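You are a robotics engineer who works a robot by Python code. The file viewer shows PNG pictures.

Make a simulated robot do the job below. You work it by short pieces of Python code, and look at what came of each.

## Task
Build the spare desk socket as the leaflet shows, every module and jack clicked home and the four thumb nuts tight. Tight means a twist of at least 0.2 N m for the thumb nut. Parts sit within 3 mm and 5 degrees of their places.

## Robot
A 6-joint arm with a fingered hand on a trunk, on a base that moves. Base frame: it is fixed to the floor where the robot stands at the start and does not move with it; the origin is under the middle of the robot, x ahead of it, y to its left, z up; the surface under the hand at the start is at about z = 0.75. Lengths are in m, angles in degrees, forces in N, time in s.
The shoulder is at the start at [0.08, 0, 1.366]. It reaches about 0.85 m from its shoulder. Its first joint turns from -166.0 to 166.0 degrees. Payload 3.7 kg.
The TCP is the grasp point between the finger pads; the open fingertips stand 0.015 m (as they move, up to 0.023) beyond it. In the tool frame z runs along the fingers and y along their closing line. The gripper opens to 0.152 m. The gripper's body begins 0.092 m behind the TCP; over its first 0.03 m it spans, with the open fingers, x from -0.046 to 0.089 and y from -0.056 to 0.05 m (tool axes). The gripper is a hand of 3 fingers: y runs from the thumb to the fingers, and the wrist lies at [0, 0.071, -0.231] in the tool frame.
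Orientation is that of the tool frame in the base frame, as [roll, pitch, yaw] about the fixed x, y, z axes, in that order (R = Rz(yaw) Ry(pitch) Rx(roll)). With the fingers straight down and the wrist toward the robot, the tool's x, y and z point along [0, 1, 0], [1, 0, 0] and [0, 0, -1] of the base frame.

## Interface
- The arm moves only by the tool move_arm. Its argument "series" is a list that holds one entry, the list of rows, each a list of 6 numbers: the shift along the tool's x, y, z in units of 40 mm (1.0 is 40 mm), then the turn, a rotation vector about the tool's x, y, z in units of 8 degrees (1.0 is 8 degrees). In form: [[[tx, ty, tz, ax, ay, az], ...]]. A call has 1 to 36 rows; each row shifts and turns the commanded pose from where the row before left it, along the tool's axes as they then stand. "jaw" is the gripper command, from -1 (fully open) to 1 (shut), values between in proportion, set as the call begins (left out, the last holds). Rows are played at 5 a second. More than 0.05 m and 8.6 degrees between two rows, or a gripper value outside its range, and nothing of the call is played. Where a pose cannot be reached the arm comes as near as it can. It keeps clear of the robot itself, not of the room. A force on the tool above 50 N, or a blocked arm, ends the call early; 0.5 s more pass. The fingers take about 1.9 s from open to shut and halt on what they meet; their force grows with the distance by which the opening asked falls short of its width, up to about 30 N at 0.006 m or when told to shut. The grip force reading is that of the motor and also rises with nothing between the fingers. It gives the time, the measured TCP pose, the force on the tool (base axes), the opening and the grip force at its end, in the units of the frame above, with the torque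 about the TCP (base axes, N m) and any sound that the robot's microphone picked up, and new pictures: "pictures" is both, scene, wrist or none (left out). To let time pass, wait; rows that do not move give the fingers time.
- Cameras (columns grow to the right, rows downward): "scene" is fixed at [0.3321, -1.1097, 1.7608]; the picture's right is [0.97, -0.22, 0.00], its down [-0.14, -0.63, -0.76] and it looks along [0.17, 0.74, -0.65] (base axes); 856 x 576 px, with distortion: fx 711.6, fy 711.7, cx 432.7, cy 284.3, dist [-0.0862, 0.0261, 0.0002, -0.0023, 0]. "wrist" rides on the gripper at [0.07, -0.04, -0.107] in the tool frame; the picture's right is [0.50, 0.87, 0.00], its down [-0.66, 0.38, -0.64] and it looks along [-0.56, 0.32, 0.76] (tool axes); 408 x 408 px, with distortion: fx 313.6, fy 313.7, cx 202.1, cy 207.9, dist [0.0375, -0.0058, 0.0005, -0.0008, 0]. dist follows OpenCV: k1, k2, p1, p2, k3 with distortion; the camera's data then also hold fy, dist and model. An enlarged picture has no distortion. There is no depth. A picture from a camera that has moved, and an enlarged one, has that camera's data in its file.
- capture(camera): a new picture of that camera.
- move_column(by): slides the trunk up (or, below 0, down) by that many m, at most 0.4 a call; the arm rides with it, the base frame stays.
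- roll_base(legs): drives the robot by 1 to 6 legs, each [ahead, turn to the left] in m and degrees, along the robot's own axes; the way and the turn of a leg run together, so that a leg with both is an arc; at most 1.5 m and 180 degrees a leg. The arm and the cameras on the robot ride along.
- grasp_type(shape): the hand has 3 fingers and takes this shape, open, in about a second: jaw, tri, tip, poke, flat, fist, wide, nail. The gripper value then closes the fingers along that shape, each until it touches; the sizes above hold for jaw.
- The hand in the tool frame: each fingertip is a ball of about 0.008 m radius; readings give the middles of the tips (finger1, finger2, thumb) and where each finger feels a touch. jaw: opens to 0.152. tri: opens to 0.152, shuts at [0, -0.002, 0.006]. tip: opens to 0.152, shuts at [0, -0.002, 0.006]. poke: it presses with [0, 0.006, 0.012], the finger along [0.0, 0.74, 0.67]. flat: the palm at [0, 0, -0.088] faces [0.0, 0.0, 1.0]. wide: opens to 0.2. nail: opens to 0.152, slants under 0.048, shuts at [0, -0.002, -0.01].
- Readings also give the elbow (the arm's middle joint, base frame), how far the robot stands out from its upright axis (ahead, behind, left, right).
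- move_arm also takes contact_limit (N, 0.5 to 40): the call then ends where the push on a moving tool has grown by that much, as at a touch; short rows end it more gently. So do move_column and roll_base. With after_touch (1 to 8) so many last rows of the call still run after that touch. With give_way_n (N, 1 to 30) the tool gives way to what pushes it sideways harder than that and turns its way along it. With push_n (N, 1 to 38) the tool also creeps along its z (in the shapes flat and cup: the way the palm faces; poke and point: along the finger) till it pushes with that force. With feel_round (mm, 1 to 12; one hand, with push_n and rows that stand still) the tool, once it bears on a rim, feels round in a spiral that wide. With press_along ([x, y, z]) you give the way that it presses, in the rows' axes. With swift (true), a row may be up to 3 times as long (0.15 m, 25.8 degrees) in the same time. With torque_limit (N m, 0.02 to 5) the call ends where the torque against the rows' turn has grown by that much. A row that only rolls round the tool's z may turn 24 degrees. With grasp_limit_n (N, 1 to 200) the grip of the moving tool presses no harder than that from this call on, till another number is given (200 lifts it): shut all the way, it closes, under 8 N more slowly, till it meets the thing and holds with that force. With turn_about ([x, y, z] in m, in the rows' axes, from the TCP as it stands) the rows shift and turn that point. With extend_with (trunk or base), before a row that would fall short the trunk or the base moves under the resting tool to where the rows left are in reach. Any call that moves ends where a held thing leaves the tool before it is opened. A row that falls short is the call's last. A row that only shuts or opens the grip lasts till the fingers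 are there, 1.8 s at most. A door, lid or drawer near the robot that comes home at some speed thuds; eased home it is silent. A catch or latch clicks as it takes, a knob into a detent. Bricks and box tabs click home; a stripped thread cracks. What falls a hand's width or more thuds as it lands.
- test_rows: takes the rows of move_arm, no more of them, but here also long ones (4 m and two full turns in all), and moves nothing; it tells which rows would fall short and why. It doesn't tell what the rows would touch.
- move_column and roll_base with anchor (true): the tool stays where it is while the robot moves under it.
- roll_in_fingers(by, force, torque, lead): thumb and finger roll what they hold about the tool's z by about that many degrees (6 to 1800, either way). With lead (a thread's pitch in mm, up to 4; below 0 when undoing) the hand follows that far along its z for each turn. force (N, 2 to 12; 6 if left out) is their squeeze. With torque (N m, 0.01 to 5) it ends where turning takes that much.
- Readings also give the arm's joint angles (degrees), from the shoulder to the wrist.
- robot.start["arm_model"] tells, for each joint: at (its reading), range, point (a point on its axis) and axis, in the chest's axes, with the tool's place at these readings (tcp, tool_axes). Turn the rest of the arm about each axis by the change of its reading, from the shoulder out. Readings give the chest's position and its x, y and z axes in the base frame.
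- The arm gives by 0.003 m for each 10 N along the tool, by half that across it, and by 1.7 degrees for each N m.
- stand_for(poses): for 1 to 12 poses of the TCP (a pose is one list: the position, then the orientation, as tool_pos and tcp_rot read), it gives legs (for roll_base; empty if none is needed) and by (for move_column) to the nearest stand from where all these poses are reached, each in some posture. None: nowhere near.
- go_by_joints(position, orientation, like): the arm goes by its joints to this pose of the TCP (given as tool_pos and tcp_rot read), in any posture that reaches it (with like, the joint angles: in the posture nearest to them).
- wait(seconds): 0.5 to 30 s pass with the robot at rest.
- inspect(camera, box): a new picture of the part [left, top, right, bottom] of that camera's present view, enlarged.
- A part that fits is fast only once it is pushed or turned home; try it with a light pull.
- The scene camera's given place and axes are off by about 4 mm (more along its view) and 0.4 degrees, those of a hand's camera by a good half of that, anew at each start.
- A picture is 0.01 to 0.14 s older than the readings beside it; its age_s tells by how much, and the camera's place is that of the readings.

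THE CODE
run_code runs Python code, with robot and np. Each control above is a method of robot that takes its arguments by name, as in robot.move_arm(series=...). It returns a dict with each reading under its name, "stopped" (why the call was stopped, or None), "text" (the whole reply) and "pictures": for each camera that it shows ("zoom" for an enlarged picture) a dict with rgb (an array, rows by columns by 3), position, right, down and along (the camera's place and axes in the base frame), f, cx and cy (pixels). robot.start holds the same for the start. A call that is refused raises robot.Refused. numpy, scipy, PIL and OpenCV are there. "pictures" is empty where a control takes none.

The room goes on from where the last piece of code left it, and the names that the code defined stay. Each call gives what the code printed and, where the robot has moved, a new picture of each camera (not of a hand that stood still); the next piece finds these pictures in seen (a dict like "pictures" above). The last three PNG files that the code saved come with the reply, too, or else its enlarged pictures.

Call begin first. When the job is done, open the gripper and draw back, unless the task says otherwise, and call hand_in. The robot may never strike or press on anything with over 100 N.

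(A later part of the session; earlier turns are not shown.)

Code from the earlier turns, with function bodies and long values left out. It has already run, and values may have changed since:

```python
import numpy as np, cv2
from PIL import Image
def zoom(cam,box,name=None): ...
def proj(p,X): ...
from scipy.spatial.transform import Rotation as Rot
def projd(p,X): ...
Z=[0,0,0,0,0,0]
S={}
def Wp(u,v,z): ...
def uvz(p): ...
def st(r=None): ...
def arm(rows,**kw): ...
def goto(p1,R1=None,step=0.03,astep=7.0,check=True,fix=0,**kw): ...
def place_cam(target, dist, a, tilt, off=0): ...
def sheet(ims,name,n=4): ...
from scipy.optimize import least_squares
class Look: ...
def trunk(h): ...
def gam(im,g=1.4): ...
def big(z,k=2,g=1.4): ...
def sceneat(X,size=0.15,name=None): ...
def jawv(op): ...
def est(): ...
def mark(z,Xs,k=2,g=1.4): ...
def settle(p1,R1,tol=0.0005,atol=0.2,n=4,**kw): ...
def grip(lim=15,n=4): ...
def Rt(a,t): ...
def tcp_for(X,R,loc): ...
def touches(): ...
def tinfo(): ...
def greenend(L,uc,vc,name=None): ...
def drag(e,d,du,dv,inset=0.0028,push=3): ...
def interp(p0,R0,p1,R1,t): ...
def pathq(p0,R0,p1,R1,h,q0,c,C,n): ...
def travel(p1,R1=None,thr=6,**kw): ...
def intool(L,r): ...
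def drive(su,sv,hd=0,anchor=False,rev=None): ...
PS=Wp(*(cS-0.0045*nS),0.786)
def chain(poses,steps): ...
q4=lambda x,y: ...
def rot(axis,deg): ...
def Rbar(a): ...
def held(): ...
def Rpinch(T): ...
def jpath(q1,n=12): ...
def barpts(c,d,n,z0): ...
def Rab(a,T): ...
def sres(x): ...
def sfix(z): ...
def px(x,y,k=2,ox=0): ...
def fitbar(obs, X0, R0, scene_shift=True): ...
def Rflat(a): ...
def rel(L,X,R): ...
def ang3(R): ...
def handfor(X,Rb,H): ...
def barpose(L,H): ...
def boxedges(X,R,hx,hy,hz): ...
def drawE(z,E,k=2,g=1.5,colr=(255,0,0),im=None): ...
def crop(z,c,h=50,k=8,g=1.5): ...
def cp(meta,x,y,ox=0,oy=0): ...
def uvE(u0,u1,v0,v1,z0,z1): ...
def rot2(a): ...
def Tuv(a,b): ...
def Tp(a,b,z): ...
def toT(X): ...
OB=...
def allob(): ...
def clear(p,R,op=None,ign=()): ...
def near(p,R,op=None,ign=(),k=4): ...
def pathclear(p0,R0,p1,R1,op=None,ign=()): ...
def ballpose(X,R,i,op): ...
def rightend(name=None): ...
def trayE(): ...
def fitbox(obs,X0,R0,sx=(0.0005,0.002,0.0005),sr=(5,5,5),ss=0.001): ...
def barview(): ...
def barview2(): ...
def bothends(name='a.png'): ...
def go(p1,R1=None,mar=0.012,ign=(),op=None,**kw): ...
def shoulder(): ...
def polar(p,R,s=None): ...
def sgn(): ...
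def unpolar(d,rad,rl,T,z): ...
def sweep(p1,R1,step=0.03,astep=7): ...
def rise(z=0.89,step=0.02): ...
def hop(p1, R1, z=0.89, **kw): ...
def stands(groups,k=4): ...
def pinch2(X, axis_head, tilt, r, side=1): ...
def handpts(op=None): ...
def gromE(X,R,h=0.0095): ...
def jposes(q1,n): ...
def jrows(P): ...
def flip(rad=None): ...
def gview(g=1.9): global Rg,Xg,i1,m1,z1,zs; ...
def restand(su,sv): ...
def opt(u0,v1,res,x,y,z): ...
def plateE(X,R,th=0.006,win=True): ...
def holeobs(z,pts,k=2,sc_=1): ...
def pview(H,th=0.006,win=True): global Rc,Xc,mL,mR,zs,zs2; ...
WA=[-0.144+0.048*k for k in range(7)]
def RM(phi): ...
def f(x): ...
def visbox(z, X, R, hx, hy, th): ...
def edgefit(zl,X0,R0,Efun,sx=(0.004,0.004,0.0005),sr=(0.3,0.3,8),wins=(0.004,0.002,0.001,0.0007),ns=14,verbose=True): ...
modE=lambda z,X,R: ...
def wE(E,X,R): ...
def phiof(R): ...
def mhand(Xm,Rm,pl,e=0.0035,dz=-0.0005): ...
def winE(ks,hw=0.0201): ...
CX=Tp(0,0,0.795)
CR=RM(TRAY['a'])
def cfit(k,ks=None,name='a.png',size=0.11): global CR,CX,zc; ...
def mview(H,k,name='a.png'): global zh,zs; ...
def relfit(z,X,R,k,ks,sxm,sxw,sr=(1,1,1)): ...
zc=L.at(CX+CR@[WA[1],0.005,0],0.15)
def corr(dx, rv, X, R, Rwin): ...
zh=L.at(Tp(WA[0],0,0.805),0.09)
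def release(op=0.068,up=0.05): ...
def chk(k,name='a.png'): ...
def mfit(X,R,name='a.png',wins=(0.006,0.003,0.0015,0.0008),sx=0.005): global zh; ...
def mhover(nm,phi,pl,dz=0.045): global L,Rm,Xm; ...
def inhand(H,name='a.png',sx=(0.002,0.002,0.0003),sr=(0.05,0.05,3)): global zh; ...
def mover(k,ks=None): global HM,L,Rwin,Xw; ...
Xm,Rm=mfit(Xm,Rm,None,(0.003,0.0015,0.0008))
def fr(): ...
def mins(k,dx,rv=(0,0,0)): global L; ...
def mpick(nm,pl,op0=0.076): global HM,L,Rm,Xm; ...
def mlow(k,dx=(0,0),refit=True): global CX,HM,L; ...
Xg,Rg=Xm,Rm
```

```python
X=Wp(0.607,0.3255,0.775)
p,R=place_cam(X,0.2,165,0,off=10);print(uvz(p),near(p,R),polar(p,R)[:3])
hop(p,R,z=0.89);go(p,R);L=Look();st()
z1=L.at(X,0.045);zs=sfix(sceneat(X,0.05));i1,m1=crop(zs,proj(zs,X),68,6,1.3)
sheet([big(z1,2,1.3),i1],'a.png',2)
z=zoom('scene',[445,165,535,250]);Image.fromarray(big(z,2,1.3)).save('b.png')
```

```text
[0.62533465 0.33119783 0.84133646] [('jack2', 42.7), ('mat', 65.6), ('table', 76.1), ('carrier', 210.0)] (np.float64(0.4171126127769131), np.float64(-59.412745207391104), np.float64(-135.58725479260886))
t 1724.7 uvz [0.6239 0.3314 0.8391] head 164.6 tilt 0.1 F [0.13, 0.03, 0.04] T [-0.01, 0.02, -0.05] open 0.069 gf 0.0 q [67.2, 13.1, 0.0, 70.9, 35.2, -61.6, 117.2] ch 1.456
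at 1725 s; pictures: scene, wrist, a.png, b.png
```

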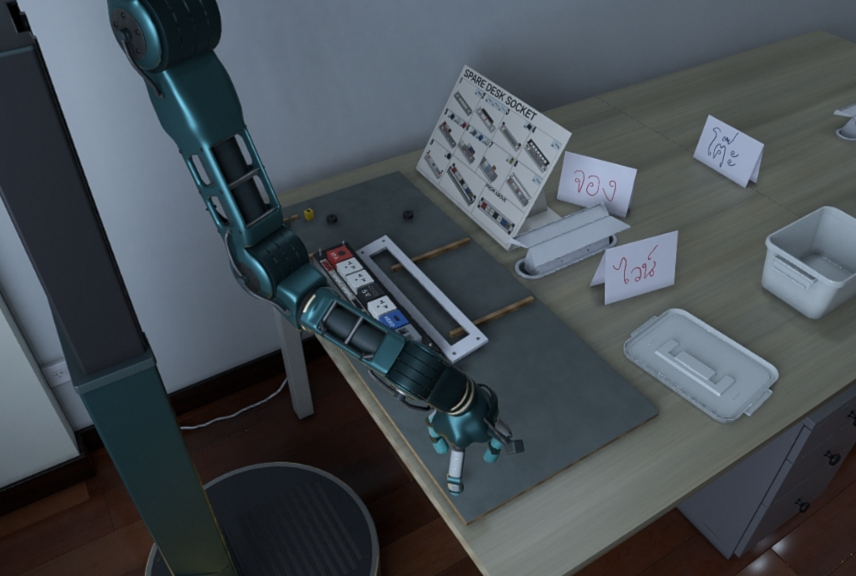

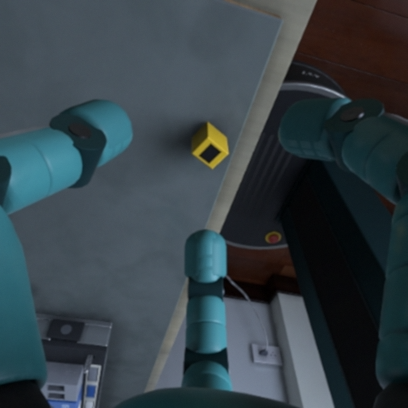

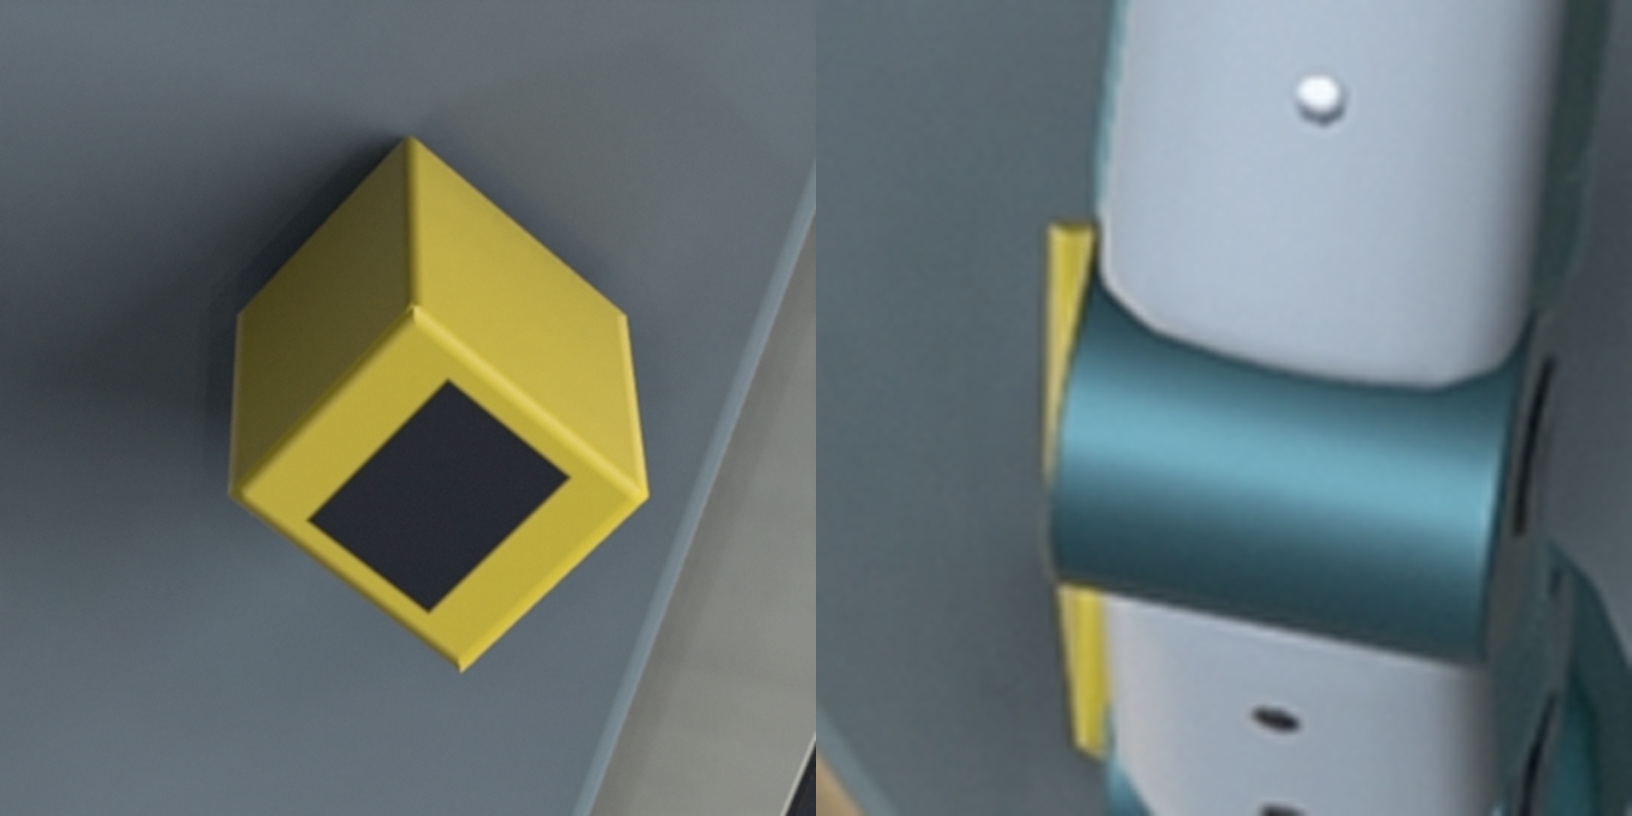

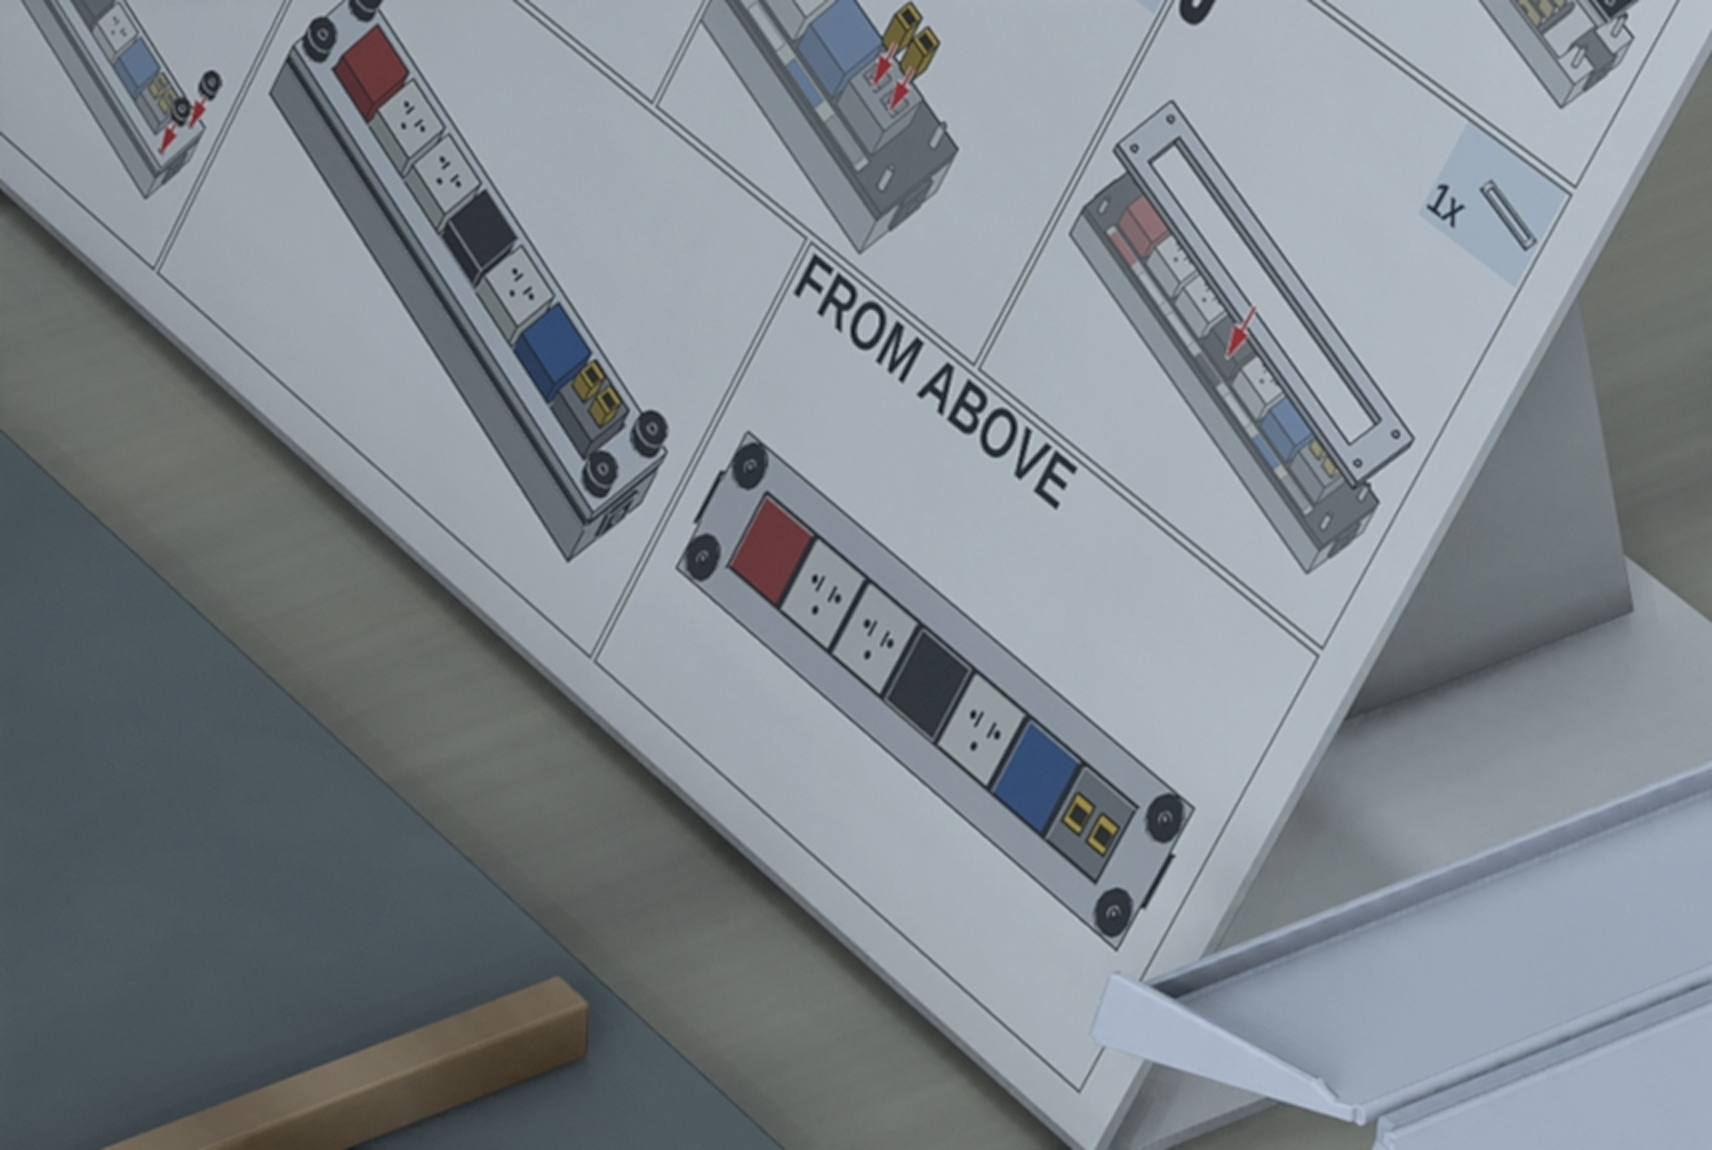

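```python
ob_=[((1,1,0),px(414,308)),((1,-1,0),px(649,494)),((-1,-1,0),px(462,672)),((-1,1,0),px(228,496)),((1,1,1),px(411,135)),((1,-1,1),px(627,315)),((-1,1,1),px(237,315))]
def f(x):
    u,v,zt,phi,hx,hy=x;r=[]
    for (a,b,k),c_ in ob_:
        X=Wp(u,v,zt)+RM(phi)@[a*hx,b*hy,(0.7605-zt)*k];r+=list((projd(z1,X)-c_)/z1['f']*np.linalg.norm(X-z1['position'])/0.0001)
    return r
s=least_squares(f,[0.607,0.3255,0.785,-30,0.007,0.008],x_scale=[1e-3]*3+[1]+[1e-3]*2);print(np.round(s.x,4),np.round(s.fun,1))
def hitz(z,c,h):
    d=z['along']+z['right']*(c[0]-z['cx'])/z['f']+z['down']*(c[1]-z['cy'])/z['f'];return z['position']+d*(h-z['position'][2])/d[2]
for c in((448,380),(571,478),(429,613),(307,521)): print(np.round(RM(s.x[3]).T@(hitz(z1,px(*c),s.x[2])-Wp(*s.x[:3]))*1000,1))
```

```text
[ 6.0550e-01  3.2340e-01  7.8100e-01 -2.6483e+01  7.4000e-03  8.4000e-03] [ 0.8 -1.3  0.2  0.7 -0.1  0.3  0.8  0.2 -1.1 -0.6 -1.   0.1  0.4  0.6]
[5.3 4.3 0. ]
[ 5.4 -4.5  0. ]
[-5.7 -4.4  0. ]
[-5.8  4.3  0. ]
at 1725 s; pictures: none, as the robot has not moved
```

```python
JX,JY,JT=0.0073,0.0083,0.0205
def jackE(z,X,R):
    E=visbox(z,X,R,JX,JY,JT);P=[np.array([a*0.00555,b*0.0044,0]) for a,b in((-1,-1),(1,-1),(1,1),(-1,1))]
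    return E+list(zip(P,P[1:]+P[:1]))
Xj,Rj=Wp(0.6055,0.3234,0.781),RM(-26.5);OB['jack2']=(0.6055,0.3234,-26.5,JX,JY,0.781)
def jhand(Xj,Rj,pl,e=0.0055,dz=0.0015): return mhand(Xj,Rj,pl,e,dz)
p,R=jhand(Xj,Rj,-150);arm([Z]*4,jaw=jawv(0.040));print(near(p,R,0.040))
go(p+[0,0,0.025],R,mar=0.005);L=settle(p+[0,0,0.025],R,n=3);st();print(fr(),S['fingertips'])
z2=L.at(Xj-[0,0,0.008],0.04)
Xa,Ra=edgefit([z1,z2],Xj,Rj,jackE,sx=(0.002,0.002,0.002),sr=(0.05,0.05,3),wins=(0.0012,0.0008,0.0005),ns=24);print(uvz(Xa),phiof(Ra))
Xj,Rj=edgefit([z2],Xj,Rj,jackE,sx=(0.002,0.002,0.0001),sr=(0.05,0.05,3),wins=(0.0012,0.0008,0.0005),ns=24);print(uvz(Xj),phiof(Rj))
Image.fromarray(drawE(z2,wE(jackE(z2,Xj,Rj),Xj,Rj),2,1.2)).save('a.png')
```

```text
[('jack2', 6.7), ('mat', 6.7), ('table', 17.2), ('nut4', 201.5)]
settle 2 err uvz mm [0.6 0.3 0.4] rot [ 0.2  -0.33  0.43]
t 1730.2 uvz [0.6098 0.321  0.807 ] head -176.8 tilt 0.4 F [0.02, -0.04, -0.24] T [0.03, 0.0, -0.02] open 0.0402 gf 0.0 q [69.5, 16.0, 0.0, 59.5, 41.3, -67.9, 94.2] ch 1.456 
([27.8, 27.5, 28.5], [False, False, False], 0.0) [[0.0241, 0.0139, 0.0056], [-0.0236, 0.0142, 0.0066], [0.0002, -0.0285, 0.0055]]
edgefit n 197 inl 148 shift mm [1.3 1.3 1.9] rot [ 0.  -0.  -0.3]
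[0.60723341 0.32401095 0.78291617] -26.831359847969857
edgefit n 106 inl 102 shift mm [0.9 0.5 0. ] rot [ 0.  -0.   0.1]
[0.60649902 0.32341806 0.78101565] -26.35137874405413
at 1730 s; pictures: scene, wrist, a.png
```

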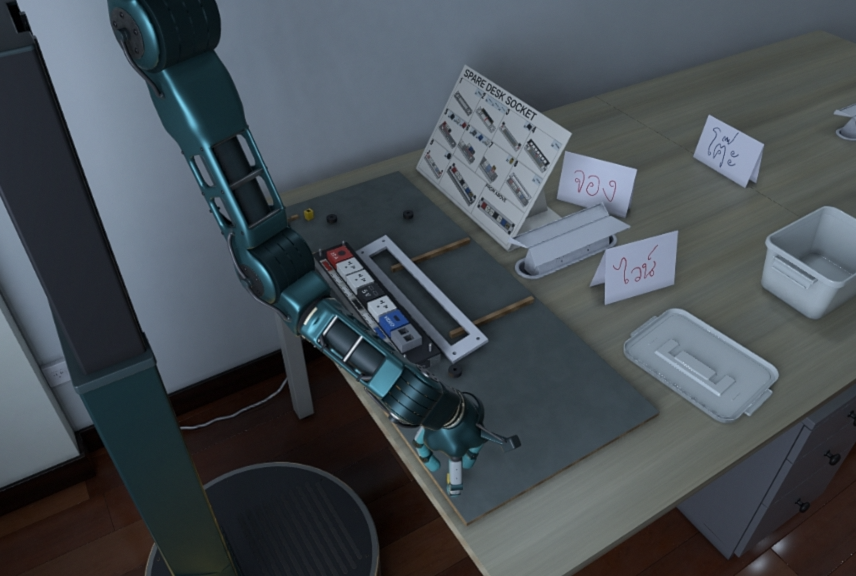

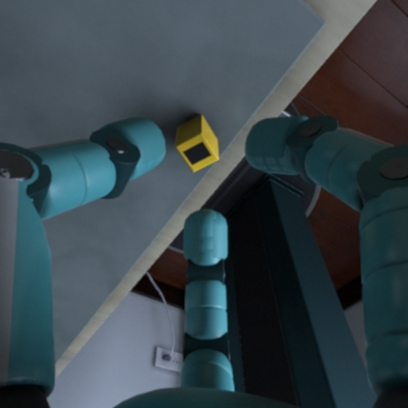

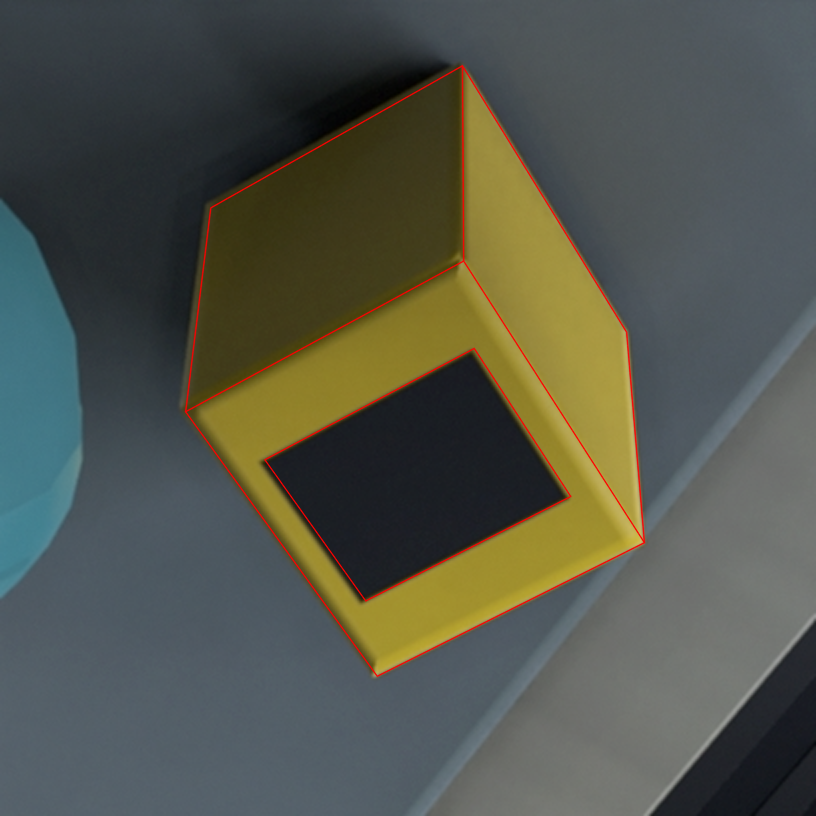

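```python
JX,JY=0.0074,0.0084
Xj=Xj+Wp(0.0002,0.0002,0.0004)
p,R=jhand(Xj,Rj,-150,dz=0.0012)
r=goto(p,R,step=0.005,contact_limit=2,check=False);assert not r['stopped'];L=settle(p,R,tol=0.0004,n=4,contact_limit=3)
ims=[]
for op in(0.029,0.0255,0.022,0.0185):
    arm([Z]*3,jaw=jawv(op),grasp_limit_n=7);print(op,fr());L=Look(False);ims.append(gam(L.at(Xj-[0,0,0.005],0.05)['rgb'],1.3))
sheet(ims,'a.png',4)
```

```text
settle 3 err uvz mm [-0.2  0.6  0.2] rot [0.11 0.3  0.07]
0.029 ([21.5, 21.7, 21.8], [False, False, False], 0.0)
0.0255 ([20.3, 19.4, 20.9], [False, False, False], 0.1)
0.022 ([11.7, 16.2, 18.1], [True, True, True], 4.1)
0.0185 ([11.7, 16.2, 18.1], [False, True, True], 5.0)
at 1740 s; pictures: scene, wrist, a.png
```

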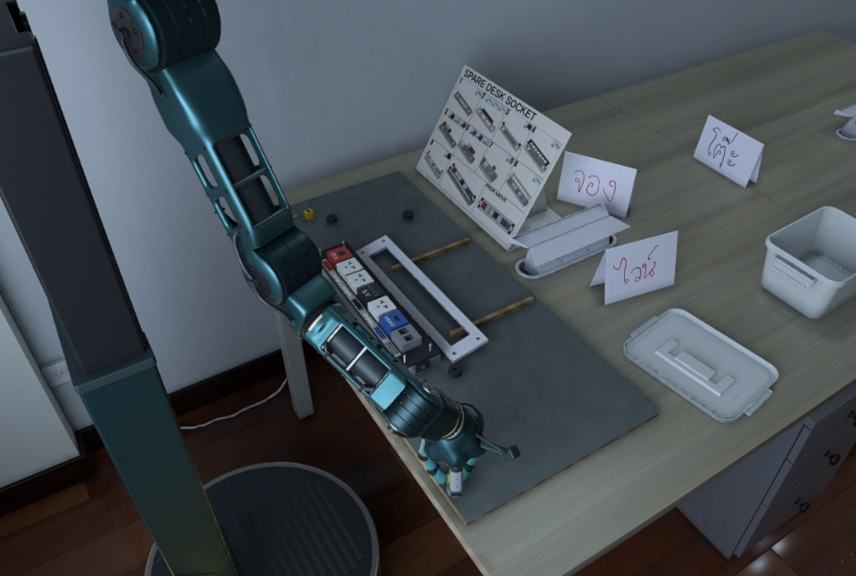

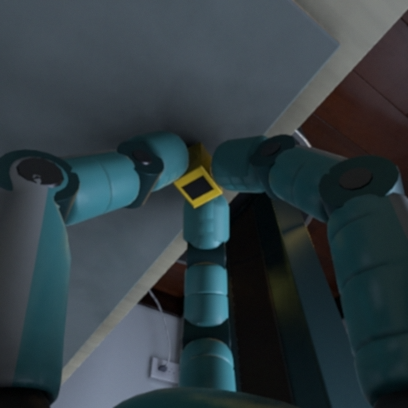

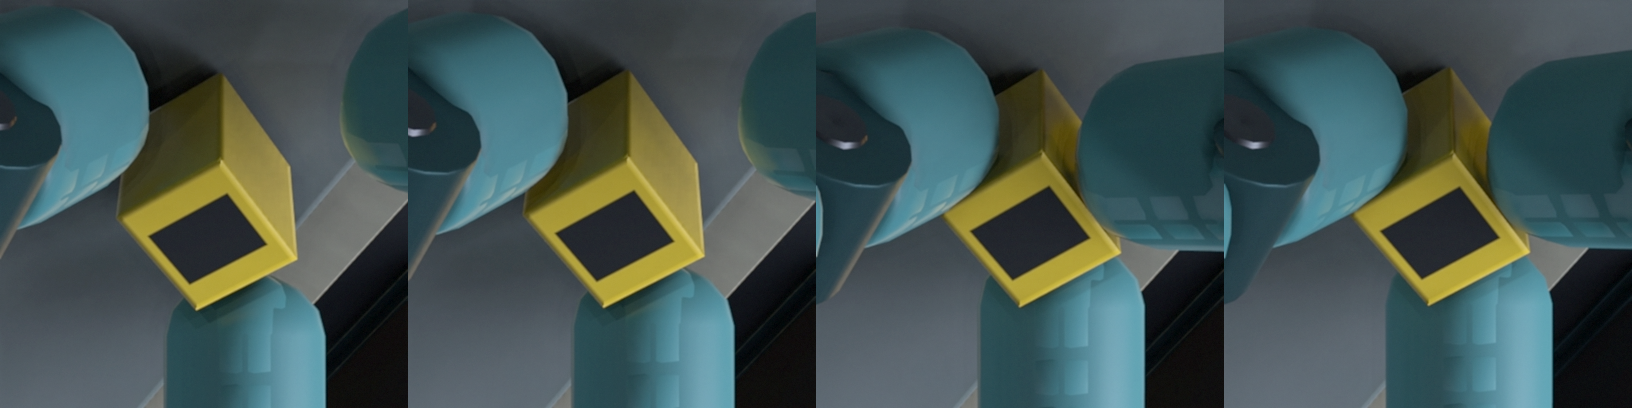

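```python
arm([Z]*4,jaw=jawv(0.012),grasp_limit_n=8);print(fr());L=Look()
def jin(H,name='a.png',sx=(0.001,0.001,0.0004),sr=(3,3,3),wins=(0.0012,0.0008,0.0005)):
    global zh
    X,R=barpose(L,H);zh=L.at(X-[0,0,0.008],0.035);X,R=edgefit([zh],X,R,jackE,sx=sx,sr=sr,wins=wins,ns=30)
    print('jack',np.round(toT(X),4),ang3(R))
    if name: Image.fromarray(np.hstack([big(zh,2,1.3),drawE(zh,wE(jackE(zh,X,R),X,R),2,1.3)])).save(name)
    return rel(L,X,R)
HJ=jin(rel(L,Xj,Rj),None,sx=(0.002,0.002,0.0003),wins=(0.002,0.0012,0.0008,0.0005));del OB['jack2']
p,R=est();go(p+[0,0,0.02],R,step=0.005,mar=0.003);go(p+[0,0,0.10],R,step=0.02,mar=0.003)
L=Look();st();print(fr());HJ=jin(HJ)
```

```text
([11.8, 15.7, 16.9], [True, True, True], 6.3)
edgefit n 103 inl 99 shift mm [ 0.7 -1.5  0.1] rot [ 1.3 -0.4  1.5]
jack [ 0.4378 -0.0867  0.7815] [  1.28  -0.44 -24.83]
t 1744.5 uvz [0.6108 0.3189 0.8822] head -176.5 tilt 0.4 F [-0.14, 0.24, -0.36] T [-0.02, 0.05, 0.0] open 0.0177 gf 6.0 q [69.6, 12.8, 0.0, 80.8, 38.0, -82.1, 105.4] ch 1.456 
   | touch: [[0.0028, 0.0016, 0.0035], [-0.0112, 0.0021, 0.005], [-0.0029, -0.0119, 0.006]]
([11.9, 15.5, 16.9], [True, True, True], 6.0)
edgefit n 103 inl 99 shift mm [ 0.   0.2 -0.1] rot [-1.2  0.2  1.2]
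jack [ 0.4378 -0.0879  0.8806] [ -0.32  -0.22 -23.68]
at 1744 s; pictures: scene, wrist, a.png
```

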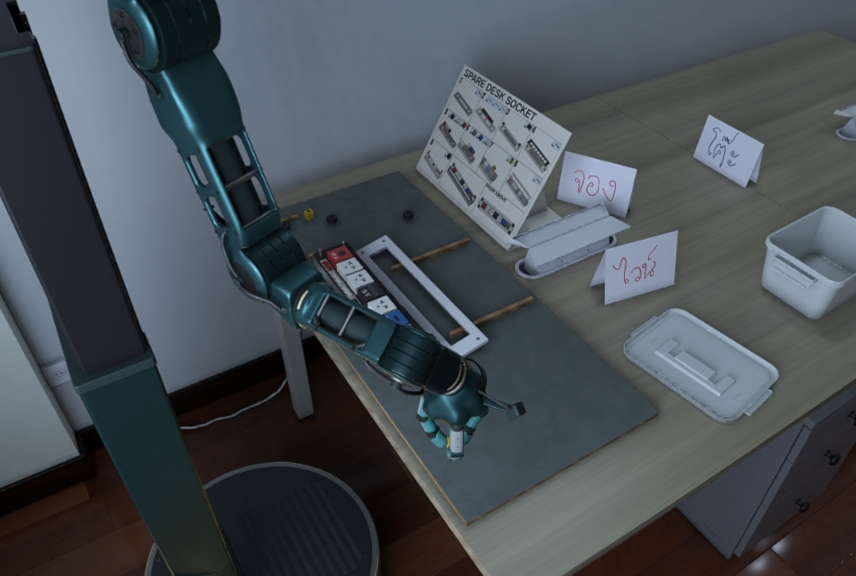

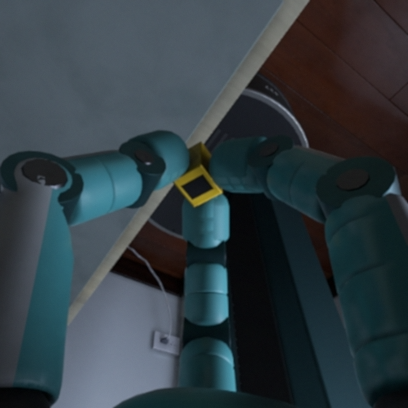

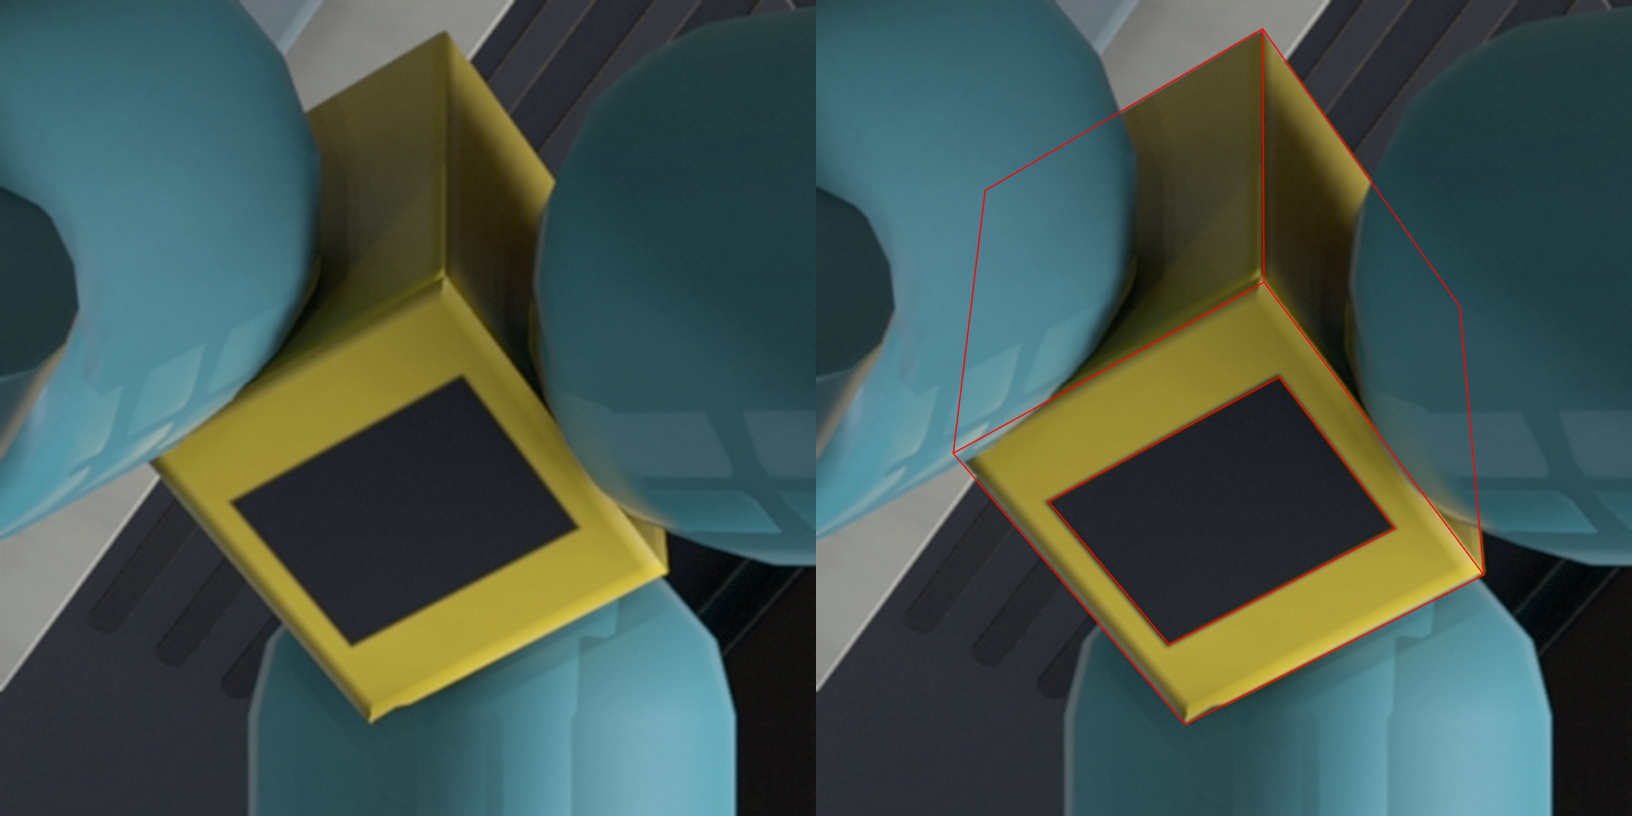

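```python
PK=[-0.01055,0.01055]
GX=CX+CR@[WA[6],0,0.019];GR=CR.copy()
def pockE(js=(0,1),outer=True):
    E=[]
    for j in js:
        P=[np.array([PK[j]+a*0.0079,b*0.0089,0]) for a,b in((-1,-1),(1,-1),(1,1),(-1,1))];E+=list(zip(P,P[1:]+P[:1]))
    if outer:
        P=[np.array([a*0.0215,b*0.0215,0]) for a,b in((-1,-1),(1,-1),(1,1),(-1,1))];E+=list(zip(P,P[1:]+P[:1]))
    return E
def jview(j,fit=True,js=(0,1),wins=(0.0015,0.001,0.0006)):
    global GX,GR,zs,zc
    zc=L.at(GX+[0,0,0.004],0.06)
    if fit: GX,GR=edgefit([zc],GX,GR,lambda z,X,R:pockE(js),sx=(0.002,0.002,0.00005),sr=(0.02,0.02,0.4),wins=wins,ns=24);print('grey',np.round(toT(GX),4),round(phiof(GR),2))
    X,R=barpose(L,HJ);B=X-R@[0,0,JT];P=GX+GR@[PK[j],0,0]
    print('jack bottom vs pocket mm',np.round(GR.T@(B-P)*1000,1),'rot',np.round(np.degrees(Rot.from_matrix(GR.T@R).as_rotvec()),1))
    im=big(zc,2,1.6);Image.fromarray(np.hstack([im,drawE(zc,wE(pockE(),GX,GR)+wE(jackE(zc,X,R),X,R),2,im=im.copy())])).save('b.png')
    c=P+[0,0,0.008];zs=sfix(sceneat(c,0.06));i1,m1=crop(zs,proj(zs,c),102,4,1.6)
    im=drawE(zs,wE(jackE(zs,X,R),X,R),4,1.6,(0,255,0));im=drawE(zs,wE(pockE(),GX,GR),4,im=im)
    x0,y0,_=m1;i2=np.pad(im,((800,800),(800,800),(0,0)))[y0*4+800:y0*4+1616,x0*4+800:x0*4+1616]
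    sheet([i1,i2],'a.png',2);return m1
p,R=handfor(GX+GR@[PK[0],0,JT+0.018],GR,HJ);print(polar(p,R)[:3],near(p,R))
hop(p,R,z=0.89);go(p,R);L=Look();st();HJ=jin(HJ,None,sr=(1,1,1));m1=jview(0)
```

```text
(np.float64(0.29299533878462863), np.float64(-8.046356733029098), np.float64(-144.91559999594264)) [('m6', 24.0), ('m5', 26.5), ('carrier', 43.0), ('studRn', 48.1)]
t 1749.8 uvz [0.3057 0.4093 0.8521] head -152.9 tilt 0.4 F [-0.03, -0.05, 0.4] T [-0.01, 0.0, 0.01] open 0.0183 gf 5.9 q [18.2, -10.1, 0.0, 101.0, 31.0, -63.6, 127.6] ch 1.456 
   | touch: [[0.0029, 0.0018, 0.0038], [-0.011, 0.0018, 0.0051], [-0.0034, -0.0114, 0.0049]]
edgefit n 101 inl 96 shift mm [ 0.2 -0.2  0.1] rot [ 0.4  1.3 -0. ]
jack [ 1.32e-01 -7.00e-04  8.52e-01] [ 0.74  1.67 -0.11]
edgefit n 119 inl 106 shift mm [ 0.2 -1.2  0. ] rot [-0.  -0.   0.1]
grey [ 0.144 -0.002  0.814] -0.17
jack bottom vs pocket mm [-2.   1.5 17.5] rot [0.7 1.7 0. ]
at 1750 s; pictures: scene, wrist, b.png, a.png
```

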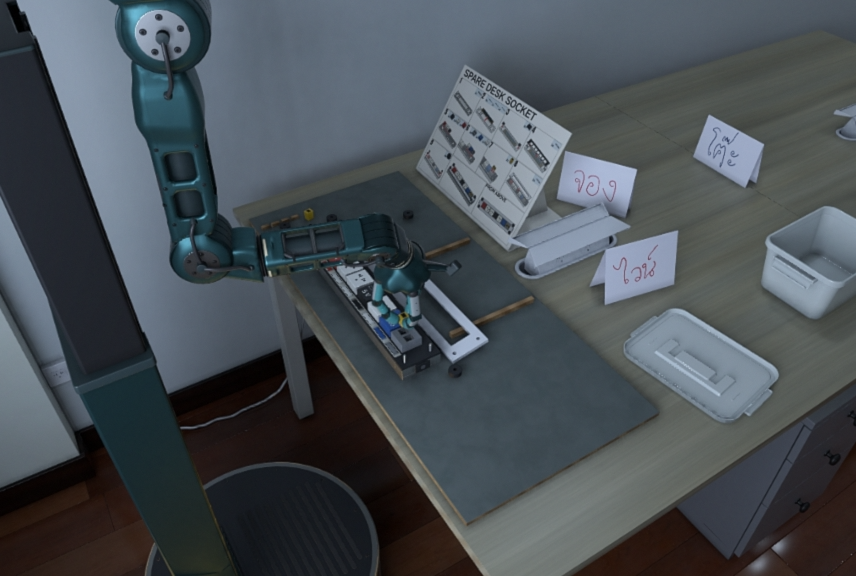

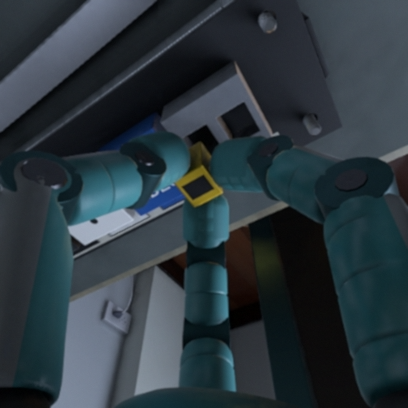

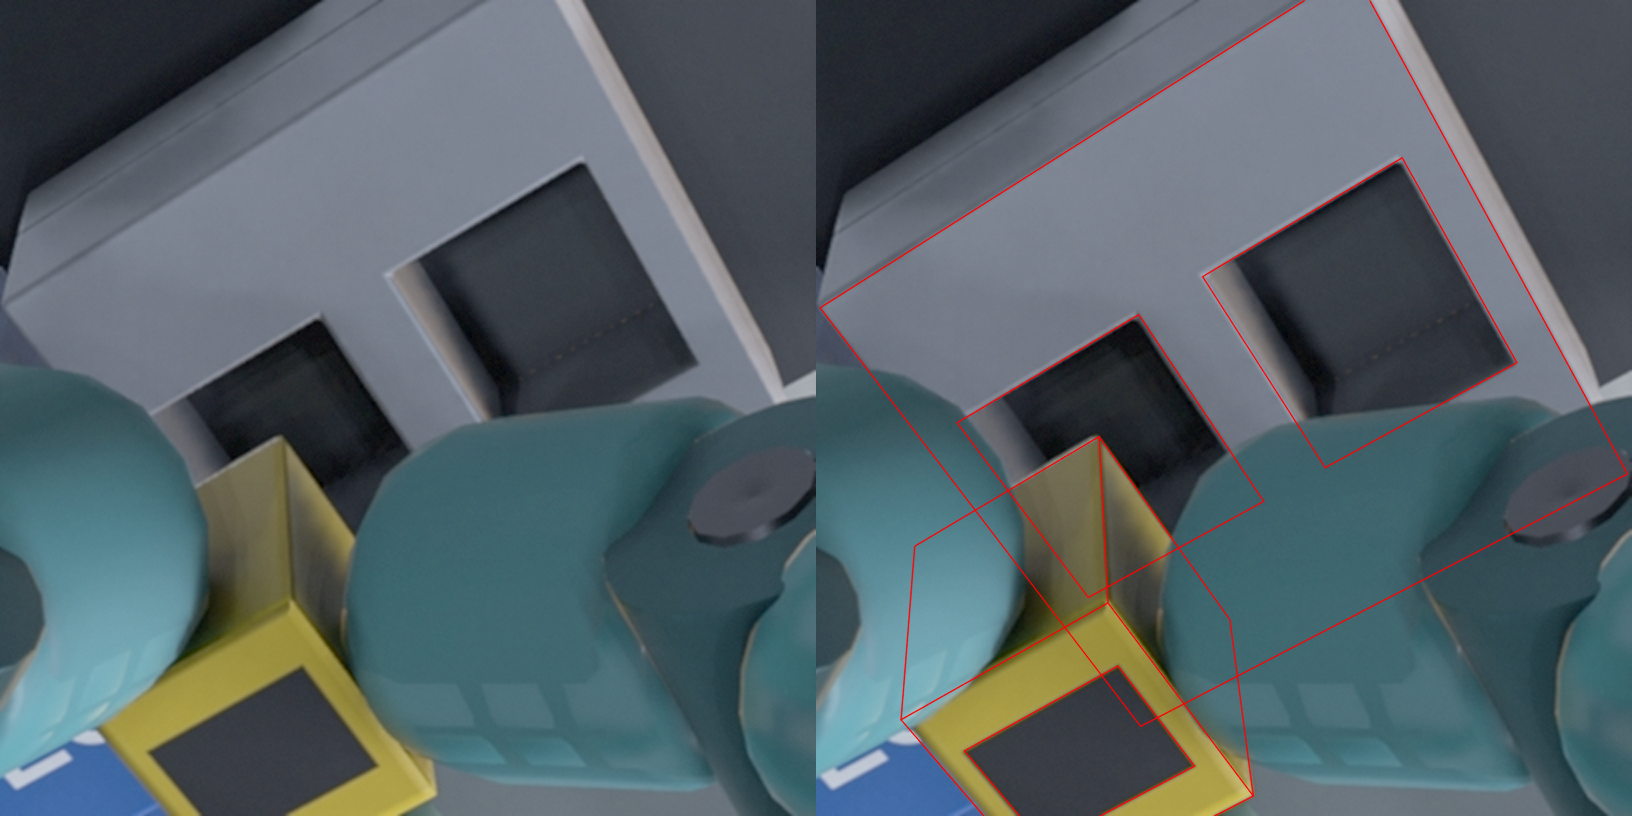

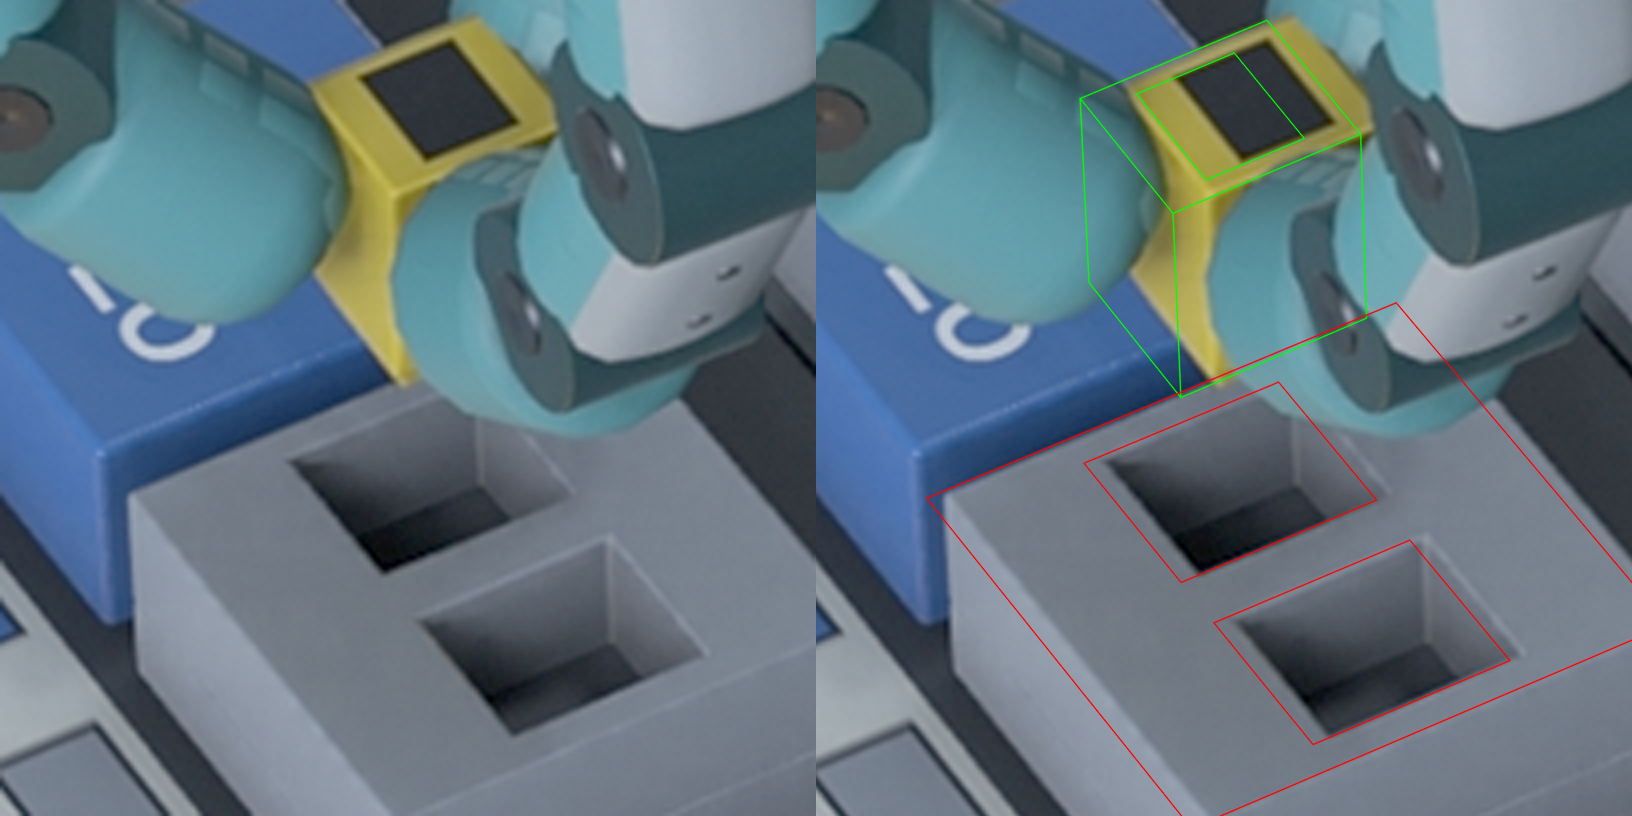

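```python
def jjoint(obs,X0,R0,free=True):
    # obs: (z, kind, local signs, pixel, is_scene); kind r=dark rect, t=top, b=bottom, 0/1=pocket, o=outer
    def f(x):
        G=GX+GR@x[:3];X=X0+GR@x[3:6];R=R0@Rot.from_rotvec(x[6:9]).as_matrix();r=[]
        hx,hy,t,sr_,sp=JX+x[12],JY+x[13],JT+x[14],JS+x[15],PS+x[16]
        for z,k,(a,b),c_,sc_ in obs:
            if k=='r':P=X+R@[a*0.00555*sr_,b*0.0044*sr_,0]
            elif k=='t':P=X+R@[a*hx,b*hy,0]
            elif k=='b':P=X+R@[a*hx,b*hy,-t]
            elif k=='o':P=G+GR@[a*0.0215*sp,b*0.0215*sp,0]
            else:P=G+GR@(np.array([PK[k]+a*0.0079,b*0.0089,0])*sp)
            P=P+(x[9:12] if sc_ else 0)
            r+=list((projd(z,P)-c_)/z['f']*np.linalg.norm(P-z['position'])/(0.0002 if sc_ else 0.00015))
        k_=1 if free else 0.01
        return np.r_[r,x[:3]/[0.003,0.003,0.001],x[3:6]/0.004,x[6:9]/np.radians(4),x[9:12]/0.0015,x[12:15]/np.array([0.0005,0.0005,0.002])/k_,x[15:17]/0.03/k_]
    s=least_squares(f,np.zeros(17),x_scale=1e-3);x=s.x
    print('rms',np.sqrt(np.mean(s.fun[:-17]**2)).round(2),'grey',np.round(x[:3]*1000,1),'jack',np.round(x[3:6]*1000,1),np.round(np.degrees(x[6:9]),1),'scene',np.round(uvz(x[9:12])*1000,1),'size',np.round(x[12:15]*1000,2),np.round(x[15:],3))
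    return GX+GR@x[:3],X0+GR@x[3:6],R0@Rot.from_rotvec(x[6:9]).as_matrix(),x
JS=PS=1.0
NL,FL,FR,NR=(-1,-1),(-1,1),(1,1),(1,-1)
so=lambda k,s,x,y:(zs,k,s,cp(m1,x,y),1)
wo=lambda k,s,x,y:(zc,k,s,px(x,y),0)
obs=[so('r',NL,358,77),so('r',FL,453,40),so('r',FR,520,123),so('r',NR,425,161),so('t',NL,309,86),so('t',NR,394,197),so('t',FL,474,19),so('b',NR,403,386),so('b',NL,316,268),
so(0,NL,288,461),so(0,NR,384,574),so(0,FR,576,494),so(1,NL,418,620),so(1,FL,611,534),so(1,FR,709,656),so(1,NR,514,737),so('o',NL,128,495),
wo('r',FL,149,751),wo('r',FR,302,667),wo('r',NR,378,766),wo('t',FR,290,601),wo('t',NR,437,795),wo('b',FR,282,436),wo(1,FL,386,274),wo(1,FR,585,158),wo(1,NR,699,364),wo(0,FR,321,314),wo('o',FL,3,305)]
X,R=barpose(L,HJ);G2,X2,R2,x=jjoint(obs,X,R)
print('bottom vs pocket',np.round(GR.T@(X2-R2@[0,0,JT+x[14]]-G2-GR@[PK[0]*(1+x[16]),0,0])*1000,1),ang3(R2))
```

```text
rms 0.96 grey [0.3 0.7 1.6] jack [1.2 1.7 2.8] [-0.3  0.1  0.4] scene [ 0.5  0.5 -1. ] size [-0.3  -0.51  0.24] [-0.033 -0.009]
bottom vs pocket [-1.2  2.4 18.5] [0.49 1.73 0.31]
at 1750 s; pictures: none, as the robot has not moved
```

```python
JX+=x[12];JY+=x[13];JT+=x[14];JS+=x[15];PS+=x[16];GX=G2;HJ=rel(L,X2,R2);SOFF=x[9:12].copy()
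def jackE(z,X,R):
    E=visbox(z,X,R,JX,JY,JT);P=[np.array([a*0.00555*JS,b*0.0044*JS,0]) for a,b in((-1,-1),(1,-1),(1,1),(-1,1))]
    return E+list(zip(P,P[1:]+P[:1]))
def pockE(js=(0,1),outer=True):
    E=[]
    for j in js:
        P=[np.array([PK[j]+a*0.0079,b*0.0089,0])*PS for a,b in((-1,-1),(1,-1),(1,1),(-1,1))];E+=list(zip(P,P[1:]+P[:1]))
    if outer:
        P=[np.array([a*0.0215,b*0.0215,0])*PS for a,b in((-1,-1),(1,-1),(1,1),(-1,1))];E+=list(zip(P,P[1:]+P[:1]))
    return E
def jscene(j):
    X,R=barpose(L,HJ)
    G,_=edgefit([zs],GX+SOFF,GR,lambda z,X,R:pockE(),sx=(0.002,0.002,0.00005),sr=(0.02,0.02,0.2),wins=(0.0015,0.001,0.0006),ns=24)
    X2,R2=edgefit([zs],X+G-GX,R,jackE,sx=(0.0015,0.0015,0.0002),sr=(1,1,1),wins=(0.0012,0.0008,0.0005),ns=30)
    print('scene: bottom vs pocket',np.round(GR.T@(X2-R2@[0,0,JT]-G-GR@[PK[j]*PS,0,0])*1000,1),ang3(R2))
p,R=handfor(GX+GR@[PK[0]*PS,0,JT+0.003],GR,HJ)
r=goto(p,R,step=0.004,check=False,contact_limit=2);assert not r['stopped'];L=settle(p,R,tol=0.0003,n=5,contact_limit=2);st()
HJ=jin(HJ,None,sx=(0.0005,0.0005,0.0001),sr=(0.5,0.5,0.5));m1=jview(0,js=(1,));jscene(0)
```

```text
settle 4 err uvz mm [0.8 0.4 0.6] rot [ 0.16  0.2  -0.05]
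t 1756.5 uvz [0.3066 0.4068 0.837 ] head -153.2 tilt 1.6 F [0.32, -0.13, 0.21] T [-0.02, -0.03, -0.01] open 0.0182 gf 6.1 q [16.1, -10.2, 0.0, 98.0, 28.6, -59.8, 128.4] ch 1.456 
   | touch: [[0.0029, 0.0014, 0.004], [-0.0113, 0.0026, 0.0053], [-0.0023, -0.0122, 0.0065]]
edgefit n 101 inl 93 shift mm [-0.3 -0.1  0. ] rot [ 0.  -0.4 -0.3]
jack [ 0.1327 -0.0017  0.8387] [-0.15 -0.6  -0.38]
edgefit n 82 inl 67 shift mm [ 0.1 -0.1  0. ] rot [-0.   0.  -0.1]
grey [ 0.1444 -0.0013  0.8156] -0.22
jack bottom vs pocket mm [-0.9 -0.5  2.4] rot [-0.2 -0.6 -0.2]
edgefit n 152 inl 116 shift mm [-0.3  0.1 -0. ] rot [-0.   0.   0.1]
edgefit n 119 inl 95 shift mm [-0.1  0.2  0. ] rot [-0.8 -0.5 -0.4]
scene: bottom vs pocket [-0.9 -0.6  2.4] [-0.94 -1.1  -0.77]
at 1756 s; pictures: scene, wrist, b.png, a.png
```

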